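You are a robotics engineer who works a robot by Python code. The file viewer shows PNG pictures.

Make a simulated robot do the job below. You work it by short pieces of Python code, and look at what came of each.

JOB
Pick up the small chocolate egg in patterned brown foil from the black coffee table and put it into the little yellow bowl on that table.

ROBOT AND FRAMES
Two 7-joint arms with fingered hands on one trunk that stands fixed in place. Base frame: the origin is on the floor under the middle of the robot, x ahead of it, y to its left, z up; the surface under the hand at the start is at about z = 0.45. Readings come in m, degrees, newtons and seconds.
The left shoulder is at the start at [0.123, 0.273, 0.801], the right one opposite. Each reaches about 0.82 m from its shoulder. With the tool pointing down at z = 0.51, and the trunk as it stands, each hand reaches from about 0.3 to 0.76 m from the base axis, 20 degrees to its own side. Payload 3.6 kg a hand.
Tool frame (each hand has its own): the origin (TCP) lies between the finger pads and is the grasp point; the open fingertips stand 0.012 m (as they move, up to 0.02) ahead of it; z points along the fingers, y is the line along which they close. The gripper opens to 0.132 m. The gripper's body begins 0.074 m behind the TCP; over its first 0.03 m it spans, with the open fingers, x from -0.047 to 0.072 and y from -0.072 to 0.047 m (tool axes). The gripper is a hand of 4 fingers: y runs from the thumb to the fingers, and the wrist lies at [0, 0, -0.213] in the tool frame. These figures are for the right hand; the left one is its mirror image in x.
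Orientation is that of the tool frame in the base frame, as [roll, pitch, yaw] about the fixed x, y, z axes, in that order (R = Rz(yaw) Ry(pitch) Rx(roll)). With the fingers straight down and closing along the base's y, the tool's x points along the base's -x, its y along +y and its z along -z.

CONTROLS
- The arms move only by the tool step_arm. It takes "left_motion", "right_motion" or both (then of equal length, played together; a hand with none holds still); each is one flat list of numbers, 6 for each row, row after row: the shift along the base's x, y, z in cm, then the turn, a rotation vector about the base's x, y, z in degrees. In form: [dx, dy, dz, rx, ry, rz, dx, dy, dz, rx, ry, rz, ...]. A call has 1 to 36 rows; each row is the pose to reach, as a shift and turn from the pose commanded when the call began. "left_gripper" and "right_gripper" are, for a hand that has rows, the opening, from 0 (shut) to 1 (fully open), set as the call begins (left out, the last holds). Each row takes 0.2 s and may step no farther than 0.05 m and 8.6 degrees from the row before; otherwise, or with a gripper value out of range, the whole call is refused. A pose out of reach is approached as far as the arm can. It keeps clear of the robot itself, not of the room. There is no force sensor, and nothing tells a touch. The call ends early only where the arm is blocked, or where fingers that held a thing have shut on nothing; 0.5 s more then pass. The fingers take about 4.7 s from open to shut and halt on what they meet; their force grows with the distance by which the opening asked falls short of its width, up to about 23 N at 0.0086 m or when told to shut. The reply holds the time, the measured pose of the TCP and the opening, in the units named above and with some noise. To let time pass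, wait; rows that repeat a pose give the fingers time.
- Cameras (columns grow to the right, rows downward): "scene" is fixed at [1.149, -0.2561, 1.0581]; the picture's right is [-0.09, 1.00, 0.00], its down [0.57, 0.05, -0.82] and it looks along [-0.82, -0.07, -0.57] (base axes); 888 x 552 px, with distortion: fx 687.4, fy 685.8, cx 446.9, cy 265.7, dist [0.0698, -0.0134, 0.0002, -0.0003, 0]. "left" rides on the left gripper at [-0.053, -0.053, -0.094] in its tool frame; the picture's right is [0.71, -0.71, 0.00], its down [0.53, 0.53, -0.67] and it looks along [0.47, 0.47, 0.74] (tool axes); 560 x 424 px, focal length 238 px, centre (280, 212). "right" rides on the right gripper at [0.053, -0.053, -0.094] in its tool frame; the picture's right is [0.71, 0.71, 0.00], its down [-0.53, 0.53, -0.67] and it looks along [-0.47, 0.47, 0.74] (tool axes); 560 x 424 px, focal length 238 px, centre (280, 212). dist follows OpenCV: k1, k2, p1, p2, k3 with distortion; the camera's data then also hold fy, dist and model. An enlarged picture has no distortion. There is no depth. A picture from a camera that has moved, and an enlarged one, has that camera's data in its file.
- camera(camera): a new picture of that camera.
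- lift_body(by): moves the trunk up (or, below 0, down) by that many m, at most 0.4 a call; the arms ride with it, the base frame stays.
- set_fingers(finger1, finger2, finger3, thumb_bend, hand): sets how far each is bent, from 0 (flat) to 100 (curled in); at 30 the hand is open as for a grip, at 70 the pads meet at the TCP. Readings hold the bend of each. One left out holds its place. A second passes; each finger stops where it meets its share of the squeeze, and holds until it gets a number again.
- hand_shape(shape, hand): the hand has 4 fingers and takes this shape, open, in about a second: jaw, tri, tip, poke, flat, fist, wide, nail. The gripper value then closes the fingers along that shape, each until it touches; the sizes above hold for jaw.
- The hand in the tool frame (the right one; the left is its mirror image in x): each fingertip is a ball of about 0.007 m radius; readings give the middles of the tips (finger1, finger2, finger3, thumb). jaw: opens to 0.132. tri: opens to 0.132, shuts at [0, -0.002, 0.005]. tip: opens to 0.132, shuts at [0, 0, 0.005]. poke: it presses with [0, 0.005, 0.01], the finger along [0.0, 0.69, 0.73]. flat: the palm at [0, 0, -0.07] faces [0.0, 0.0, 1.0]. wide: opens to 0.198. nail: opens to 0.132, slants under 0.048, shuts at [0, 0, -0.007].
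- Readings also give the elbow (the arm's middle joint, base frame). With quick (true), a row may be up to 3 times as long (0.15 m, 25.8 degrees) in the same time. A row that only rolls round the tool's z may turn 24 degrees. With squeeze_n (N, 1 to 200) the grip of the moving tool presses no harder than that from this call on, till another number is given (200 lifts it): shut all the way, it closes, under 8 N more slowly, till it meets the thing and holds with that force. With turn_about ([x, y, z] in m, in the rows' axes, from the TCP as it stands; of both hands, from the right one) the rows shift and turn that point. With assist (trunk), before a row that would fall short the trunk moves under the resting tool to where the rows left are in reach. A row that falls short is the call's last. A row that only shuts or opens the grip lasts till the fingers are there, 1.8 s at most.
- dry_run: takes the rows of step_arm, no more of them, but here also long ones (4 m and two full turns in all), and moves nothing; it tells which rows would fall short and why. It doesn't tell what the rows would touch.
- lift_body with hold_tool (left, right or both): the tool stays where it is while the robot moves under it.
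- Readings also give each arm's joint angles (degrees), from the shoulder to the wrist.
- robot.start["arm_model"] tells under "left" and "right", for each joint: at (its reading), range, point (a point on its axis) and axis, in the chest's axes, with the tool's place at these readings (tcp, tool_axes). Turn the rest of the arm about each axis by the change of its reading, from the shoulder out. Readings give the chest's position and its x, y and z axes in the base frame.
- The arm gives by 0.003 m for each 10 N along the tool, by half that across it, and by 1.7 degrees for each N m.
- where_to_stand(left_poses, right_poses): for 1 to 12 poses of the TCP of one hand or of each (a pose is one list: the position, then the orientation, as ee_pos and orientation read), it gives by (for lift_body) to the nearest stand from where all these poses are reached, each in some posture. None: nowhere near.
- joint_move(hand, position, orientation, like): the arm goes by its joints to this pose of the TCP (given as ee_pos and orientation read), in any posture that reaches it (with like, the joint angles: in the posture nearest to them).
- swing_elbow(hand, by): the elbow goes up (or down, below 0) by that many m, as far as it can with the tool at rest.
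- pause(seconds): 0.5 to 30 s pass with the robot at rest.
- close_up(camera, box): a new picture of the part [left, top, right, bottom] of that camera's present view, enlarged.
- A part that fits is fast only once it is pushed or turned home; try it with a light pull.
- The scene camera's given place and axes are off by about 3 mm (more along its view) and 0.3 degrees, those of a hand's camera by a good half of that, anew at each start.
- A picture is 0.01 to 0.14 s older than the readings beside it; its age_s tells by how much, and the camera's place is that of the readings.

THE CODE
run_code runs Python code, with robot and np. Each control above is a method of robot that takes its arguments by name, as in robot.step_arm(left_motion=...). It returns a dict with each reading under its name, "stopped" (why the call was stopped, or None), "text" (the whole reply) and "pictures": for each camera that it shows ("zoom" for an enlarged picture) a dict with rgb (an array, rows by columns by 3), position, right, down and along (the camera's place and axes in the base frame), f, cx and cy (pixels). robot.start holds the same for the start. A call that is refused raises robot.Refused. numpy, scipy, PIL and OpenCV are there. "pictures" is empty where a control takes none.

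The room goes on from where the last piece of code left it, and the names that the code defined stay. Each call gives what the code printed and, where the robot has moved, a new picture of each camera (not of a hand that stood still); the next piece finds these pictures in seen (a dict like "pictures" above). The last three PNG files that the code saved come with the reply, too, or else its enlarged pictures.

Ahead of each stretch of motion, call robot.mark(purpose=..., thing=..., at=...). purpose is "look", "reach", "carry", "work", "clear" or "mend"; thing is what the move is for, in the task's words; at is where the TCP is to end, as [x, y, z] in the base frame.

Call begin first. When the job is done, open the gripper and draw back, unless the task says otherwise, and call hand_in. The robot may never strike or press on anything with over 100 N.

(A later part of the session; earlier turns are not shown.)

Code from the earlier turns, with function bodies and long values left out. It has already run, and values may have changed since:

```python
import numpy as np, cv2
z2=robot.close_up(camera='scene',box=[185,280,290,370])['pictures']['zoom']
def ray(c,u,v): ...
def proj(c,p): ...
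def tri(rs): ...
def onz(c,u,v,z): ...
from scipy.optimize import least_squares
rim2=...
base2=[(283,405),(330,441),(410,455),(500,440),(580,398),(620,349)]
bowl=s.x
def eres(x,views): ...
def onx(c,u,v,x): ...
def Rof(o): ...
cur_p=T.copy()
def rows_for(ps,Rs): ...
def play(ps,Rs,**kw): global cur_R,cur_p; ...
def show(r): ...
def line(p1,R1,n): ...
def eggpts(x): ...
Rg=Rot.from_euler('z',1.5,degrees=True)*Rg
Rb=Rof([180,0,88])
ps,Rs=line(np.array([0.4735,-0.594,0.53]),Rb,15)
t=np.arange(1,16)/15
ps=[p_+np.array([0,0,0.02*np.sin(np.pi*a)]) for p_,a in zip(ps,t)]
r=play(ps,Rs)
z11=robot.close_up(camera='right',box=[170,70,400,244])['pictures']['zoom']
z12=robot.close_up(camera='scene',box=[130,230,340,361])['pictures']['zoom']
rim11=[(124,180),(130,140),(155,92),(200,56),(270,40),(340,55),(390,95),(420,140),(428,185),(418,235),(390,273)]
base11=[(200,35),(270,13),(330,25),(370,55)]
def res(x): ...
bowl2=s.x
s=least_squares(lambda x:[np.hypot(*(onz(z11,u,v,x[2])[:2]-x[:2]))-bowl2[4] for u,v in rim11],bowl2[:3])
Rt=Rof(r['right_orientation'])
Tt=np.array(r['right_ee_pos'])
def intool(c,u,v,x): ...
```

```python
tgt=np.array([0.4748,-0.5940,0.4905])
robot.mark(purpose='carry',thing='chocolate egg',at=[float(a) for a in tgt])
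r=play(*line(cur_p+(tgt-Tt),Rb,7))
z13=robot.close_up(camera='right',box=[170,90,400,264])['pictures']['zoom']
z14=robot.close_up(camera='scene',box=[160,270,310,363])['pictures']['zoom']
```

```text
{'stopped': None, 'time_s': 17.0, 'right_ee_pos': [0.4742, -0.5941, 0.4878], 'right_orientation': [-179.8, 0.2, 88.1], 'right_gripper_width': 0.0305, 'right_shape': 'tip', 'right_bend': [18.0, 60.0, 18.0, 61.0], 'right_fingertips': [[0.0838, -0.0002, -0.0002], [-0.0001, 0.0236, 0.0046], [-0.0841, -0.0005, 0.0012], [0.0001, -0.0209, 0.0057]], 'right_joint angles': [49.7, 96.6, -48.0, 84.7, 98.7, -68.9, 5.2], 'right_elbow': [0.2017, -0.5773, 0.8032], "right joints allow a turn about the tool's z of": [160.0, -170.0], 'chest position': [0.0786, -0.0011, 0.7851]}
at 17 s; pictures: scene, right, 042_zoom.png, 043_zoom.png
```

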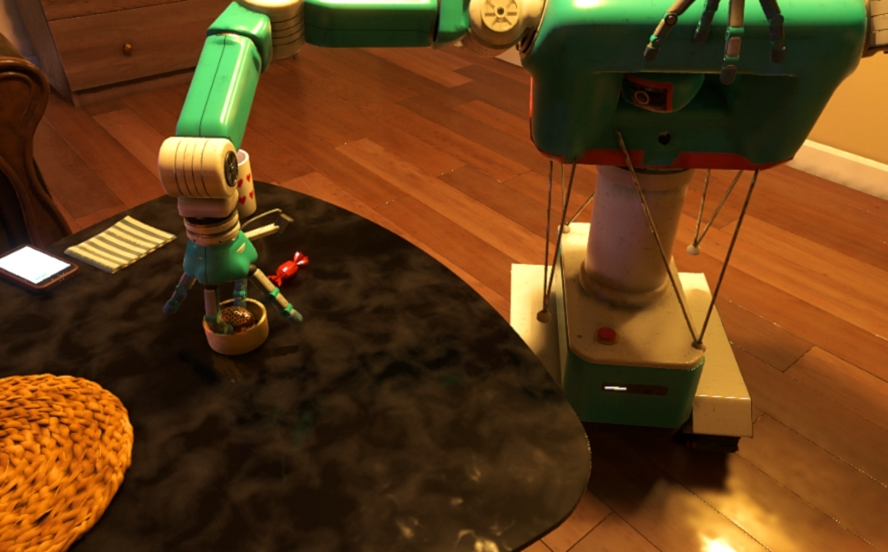

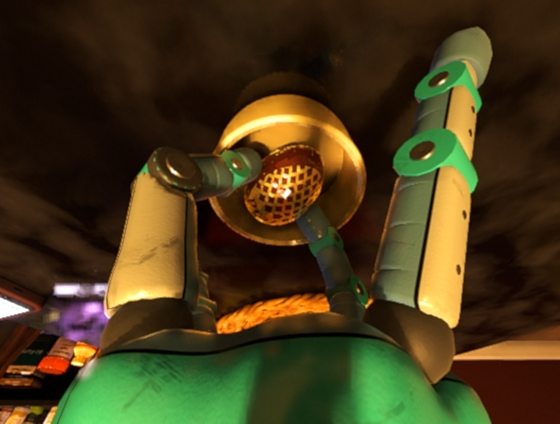

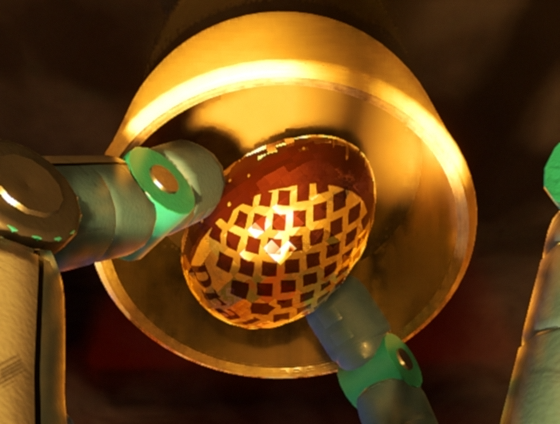

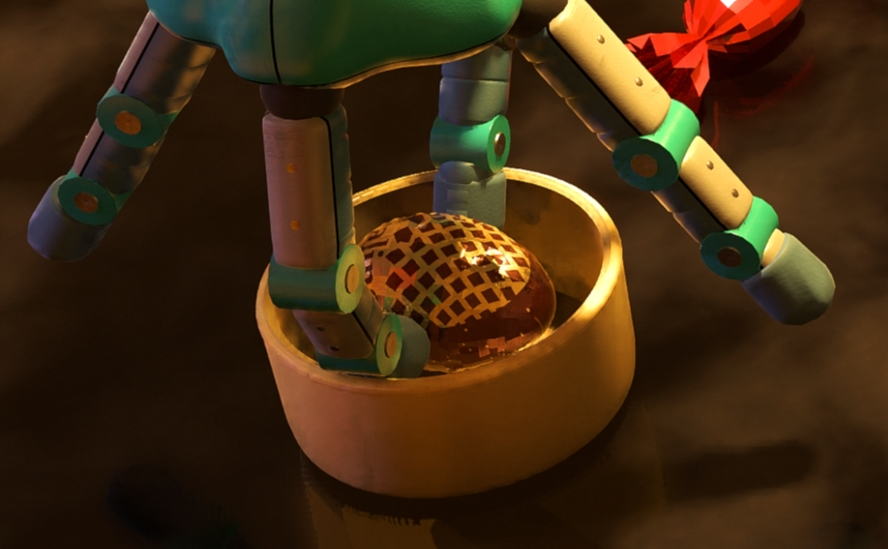

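```python
robot.mark(purpose='clear',thing='chocolate egg',at=[0.4745,-0.594,0.492])
r=play([cur_p+[0,0,d] for d in (0.003,0.0036,0.004)],[Rb]*3,right_gripper=0.285)
z15=robot.close_up(camera='scene',box=[160,270,310,363])['pictures']['zoom']
```

```text
{'stopped': None, 'time_s': 18.0, 'right_ee_pos': [0.4747, -0.5958, 0.4924], 'right_orientation': [-179.9, 0.2, 88.1], 'right_gripper_width': 0.0362, 'right_shape': 'tip', 'right_bend': [11.0, 58.0, 11.0, 59.0], 'right_fingertips': [[0.0903, -0.0002, -0.004], [-0.0002, 0.0255, 0.0059], [-0.09, 0.0003, -0.0038], [-0.0002, -0.0251, 0.0055]], 'right_joint angles': [50.0, 96.9, -47.8, 84.8, 98.9, -69.4, 5.3], 'right_elbow': [0.199, -0.5801, 0.8017], "right joints allow a turn about the tool's z of": [160.0, -170.0], 'chest position': [0.0785, -0.0011, 0.7851]}
at 18 s; pictures: scene, right, 046_zoom.png
```

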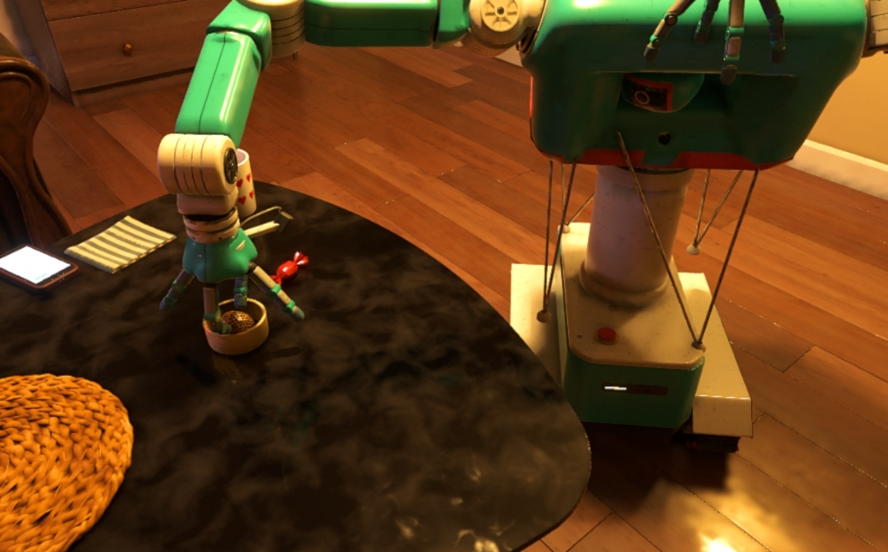

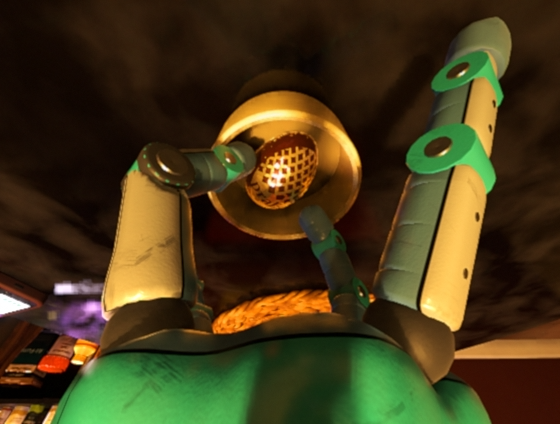

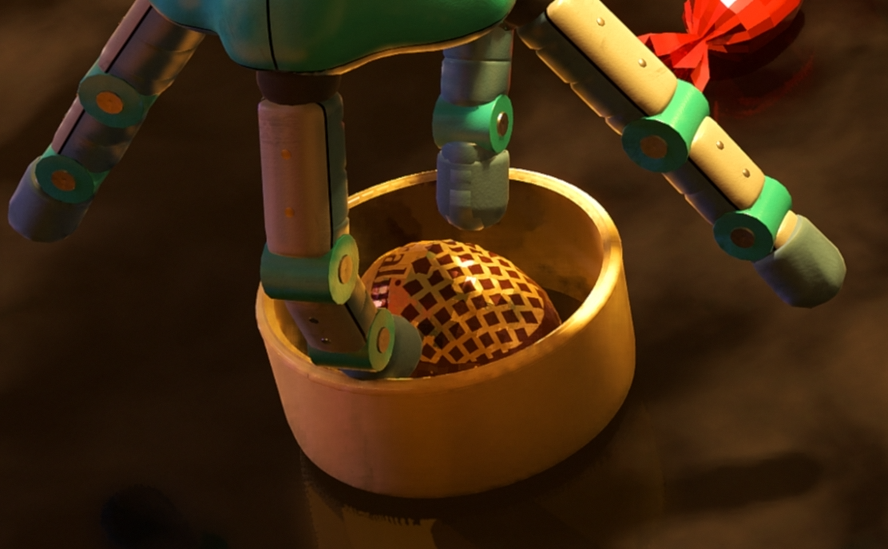

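```python
end=cur_p+np.array([-0.01,0.02,0.17])
robot.mark(purpose='clear',thing='little yellow bowl',at=[float(a) for a in end])
r=play([cur_p+[0,0,d] for d in (0.006,0.02)],[Rb]*2)
r=play(*line(end,Rb,10),right_gripper=1.0)
z16=robot.close_up(camera='scene',box=[185,280,290,370])['pictures']['zoom']
```

```text
{'stopped': None, 'time_s': 18.8, 'right_ee_pos': [0.4748, -0.5939, 0.5131], 'right_orientation': [-179.9, 0.1, 88.2], 'right_gripper_width': 0.0363, 'right_shape': 'tip', 'right_bend': [11.0, 58.0, 6.0, 59.0], 'right_fingertips': [[0.0903, -0.0002, -0.004], [-0.0002, 0.0255, 0.0059], [-0.0965, 0.0001, -0.0092], [-0.0002, -0.0251, 0.0055]], 'right_joint angles': [50.8, 98.6, -46.7, 85.6, 100.0, -71.4, 5.2], 'right_elbow': [0.2001, -0.5781, 0.8158], "right joints allow a turn about the tool's z of": [160.0, -170.0], 'chest position': [0.0786, -0.0011, 0.7851]}
{'stopped': None, 'time_s': 21.2, 'right_ee_pos': [0.4637, -0.5756, 0.6626], 'right_orientation': [-179.9, 0.2, 88.1], 'right_gripper_width': 0.1306, 'right_shape': 'tip', 'right_bend': [11.0, 30.0, 6.0, 31.0], 'right_fingertips': [[0.0903, -0.0002, -0.004], [-0.0005, 0.0724, 0.0052], [-0.0965, 0.0001, -0.0092], [0.0007, -0.0733, 0.0046]], 'right_joint angles': [58.7, 109.0, -37.2, 90.2, 107.2, -89.1, 7.3], 'right_elbow': [0.1735, -0.5734, 0.8736], "right joints allow a turn about the tool's z of": [160.0, -180.0], 'chest position': [0.0785, -0.0011, 0.7851]}
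at 21 s; pictures: scene, right, 050_zoom.png
```

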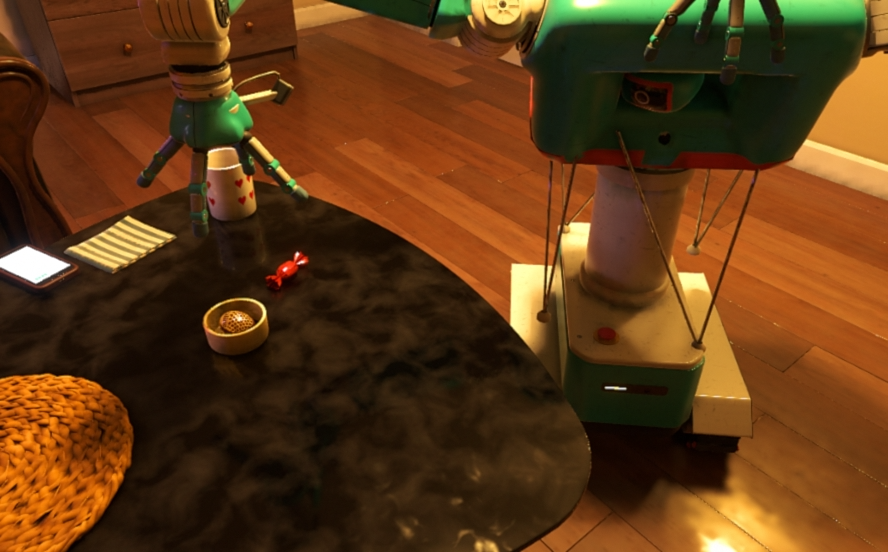

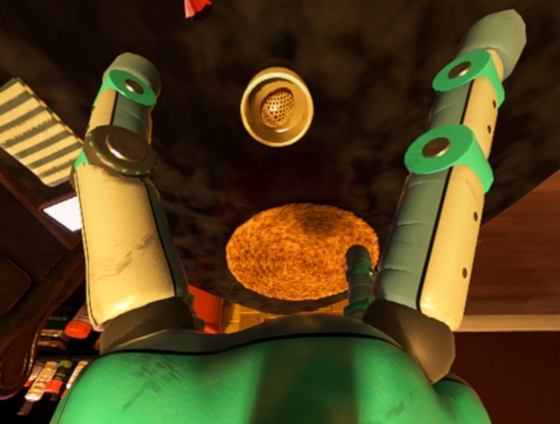

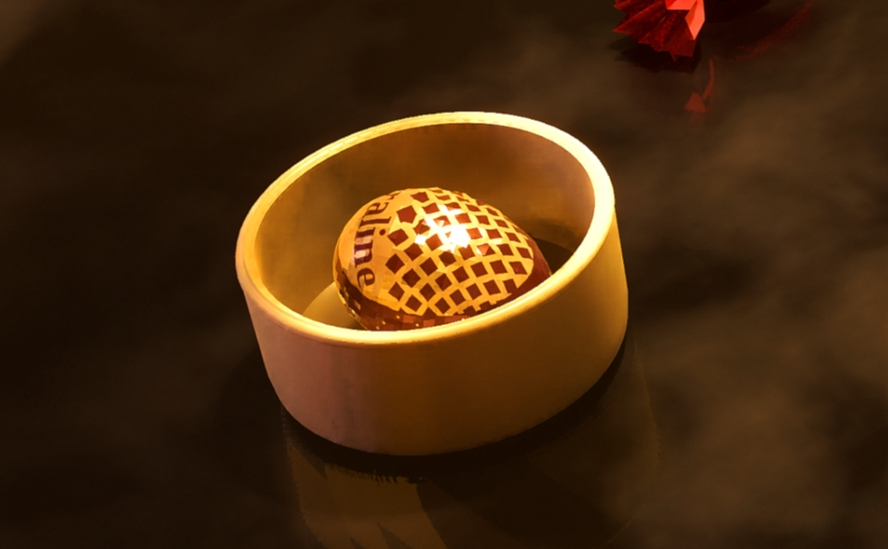

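Request:
hand_in()

```text
Handed in.
```

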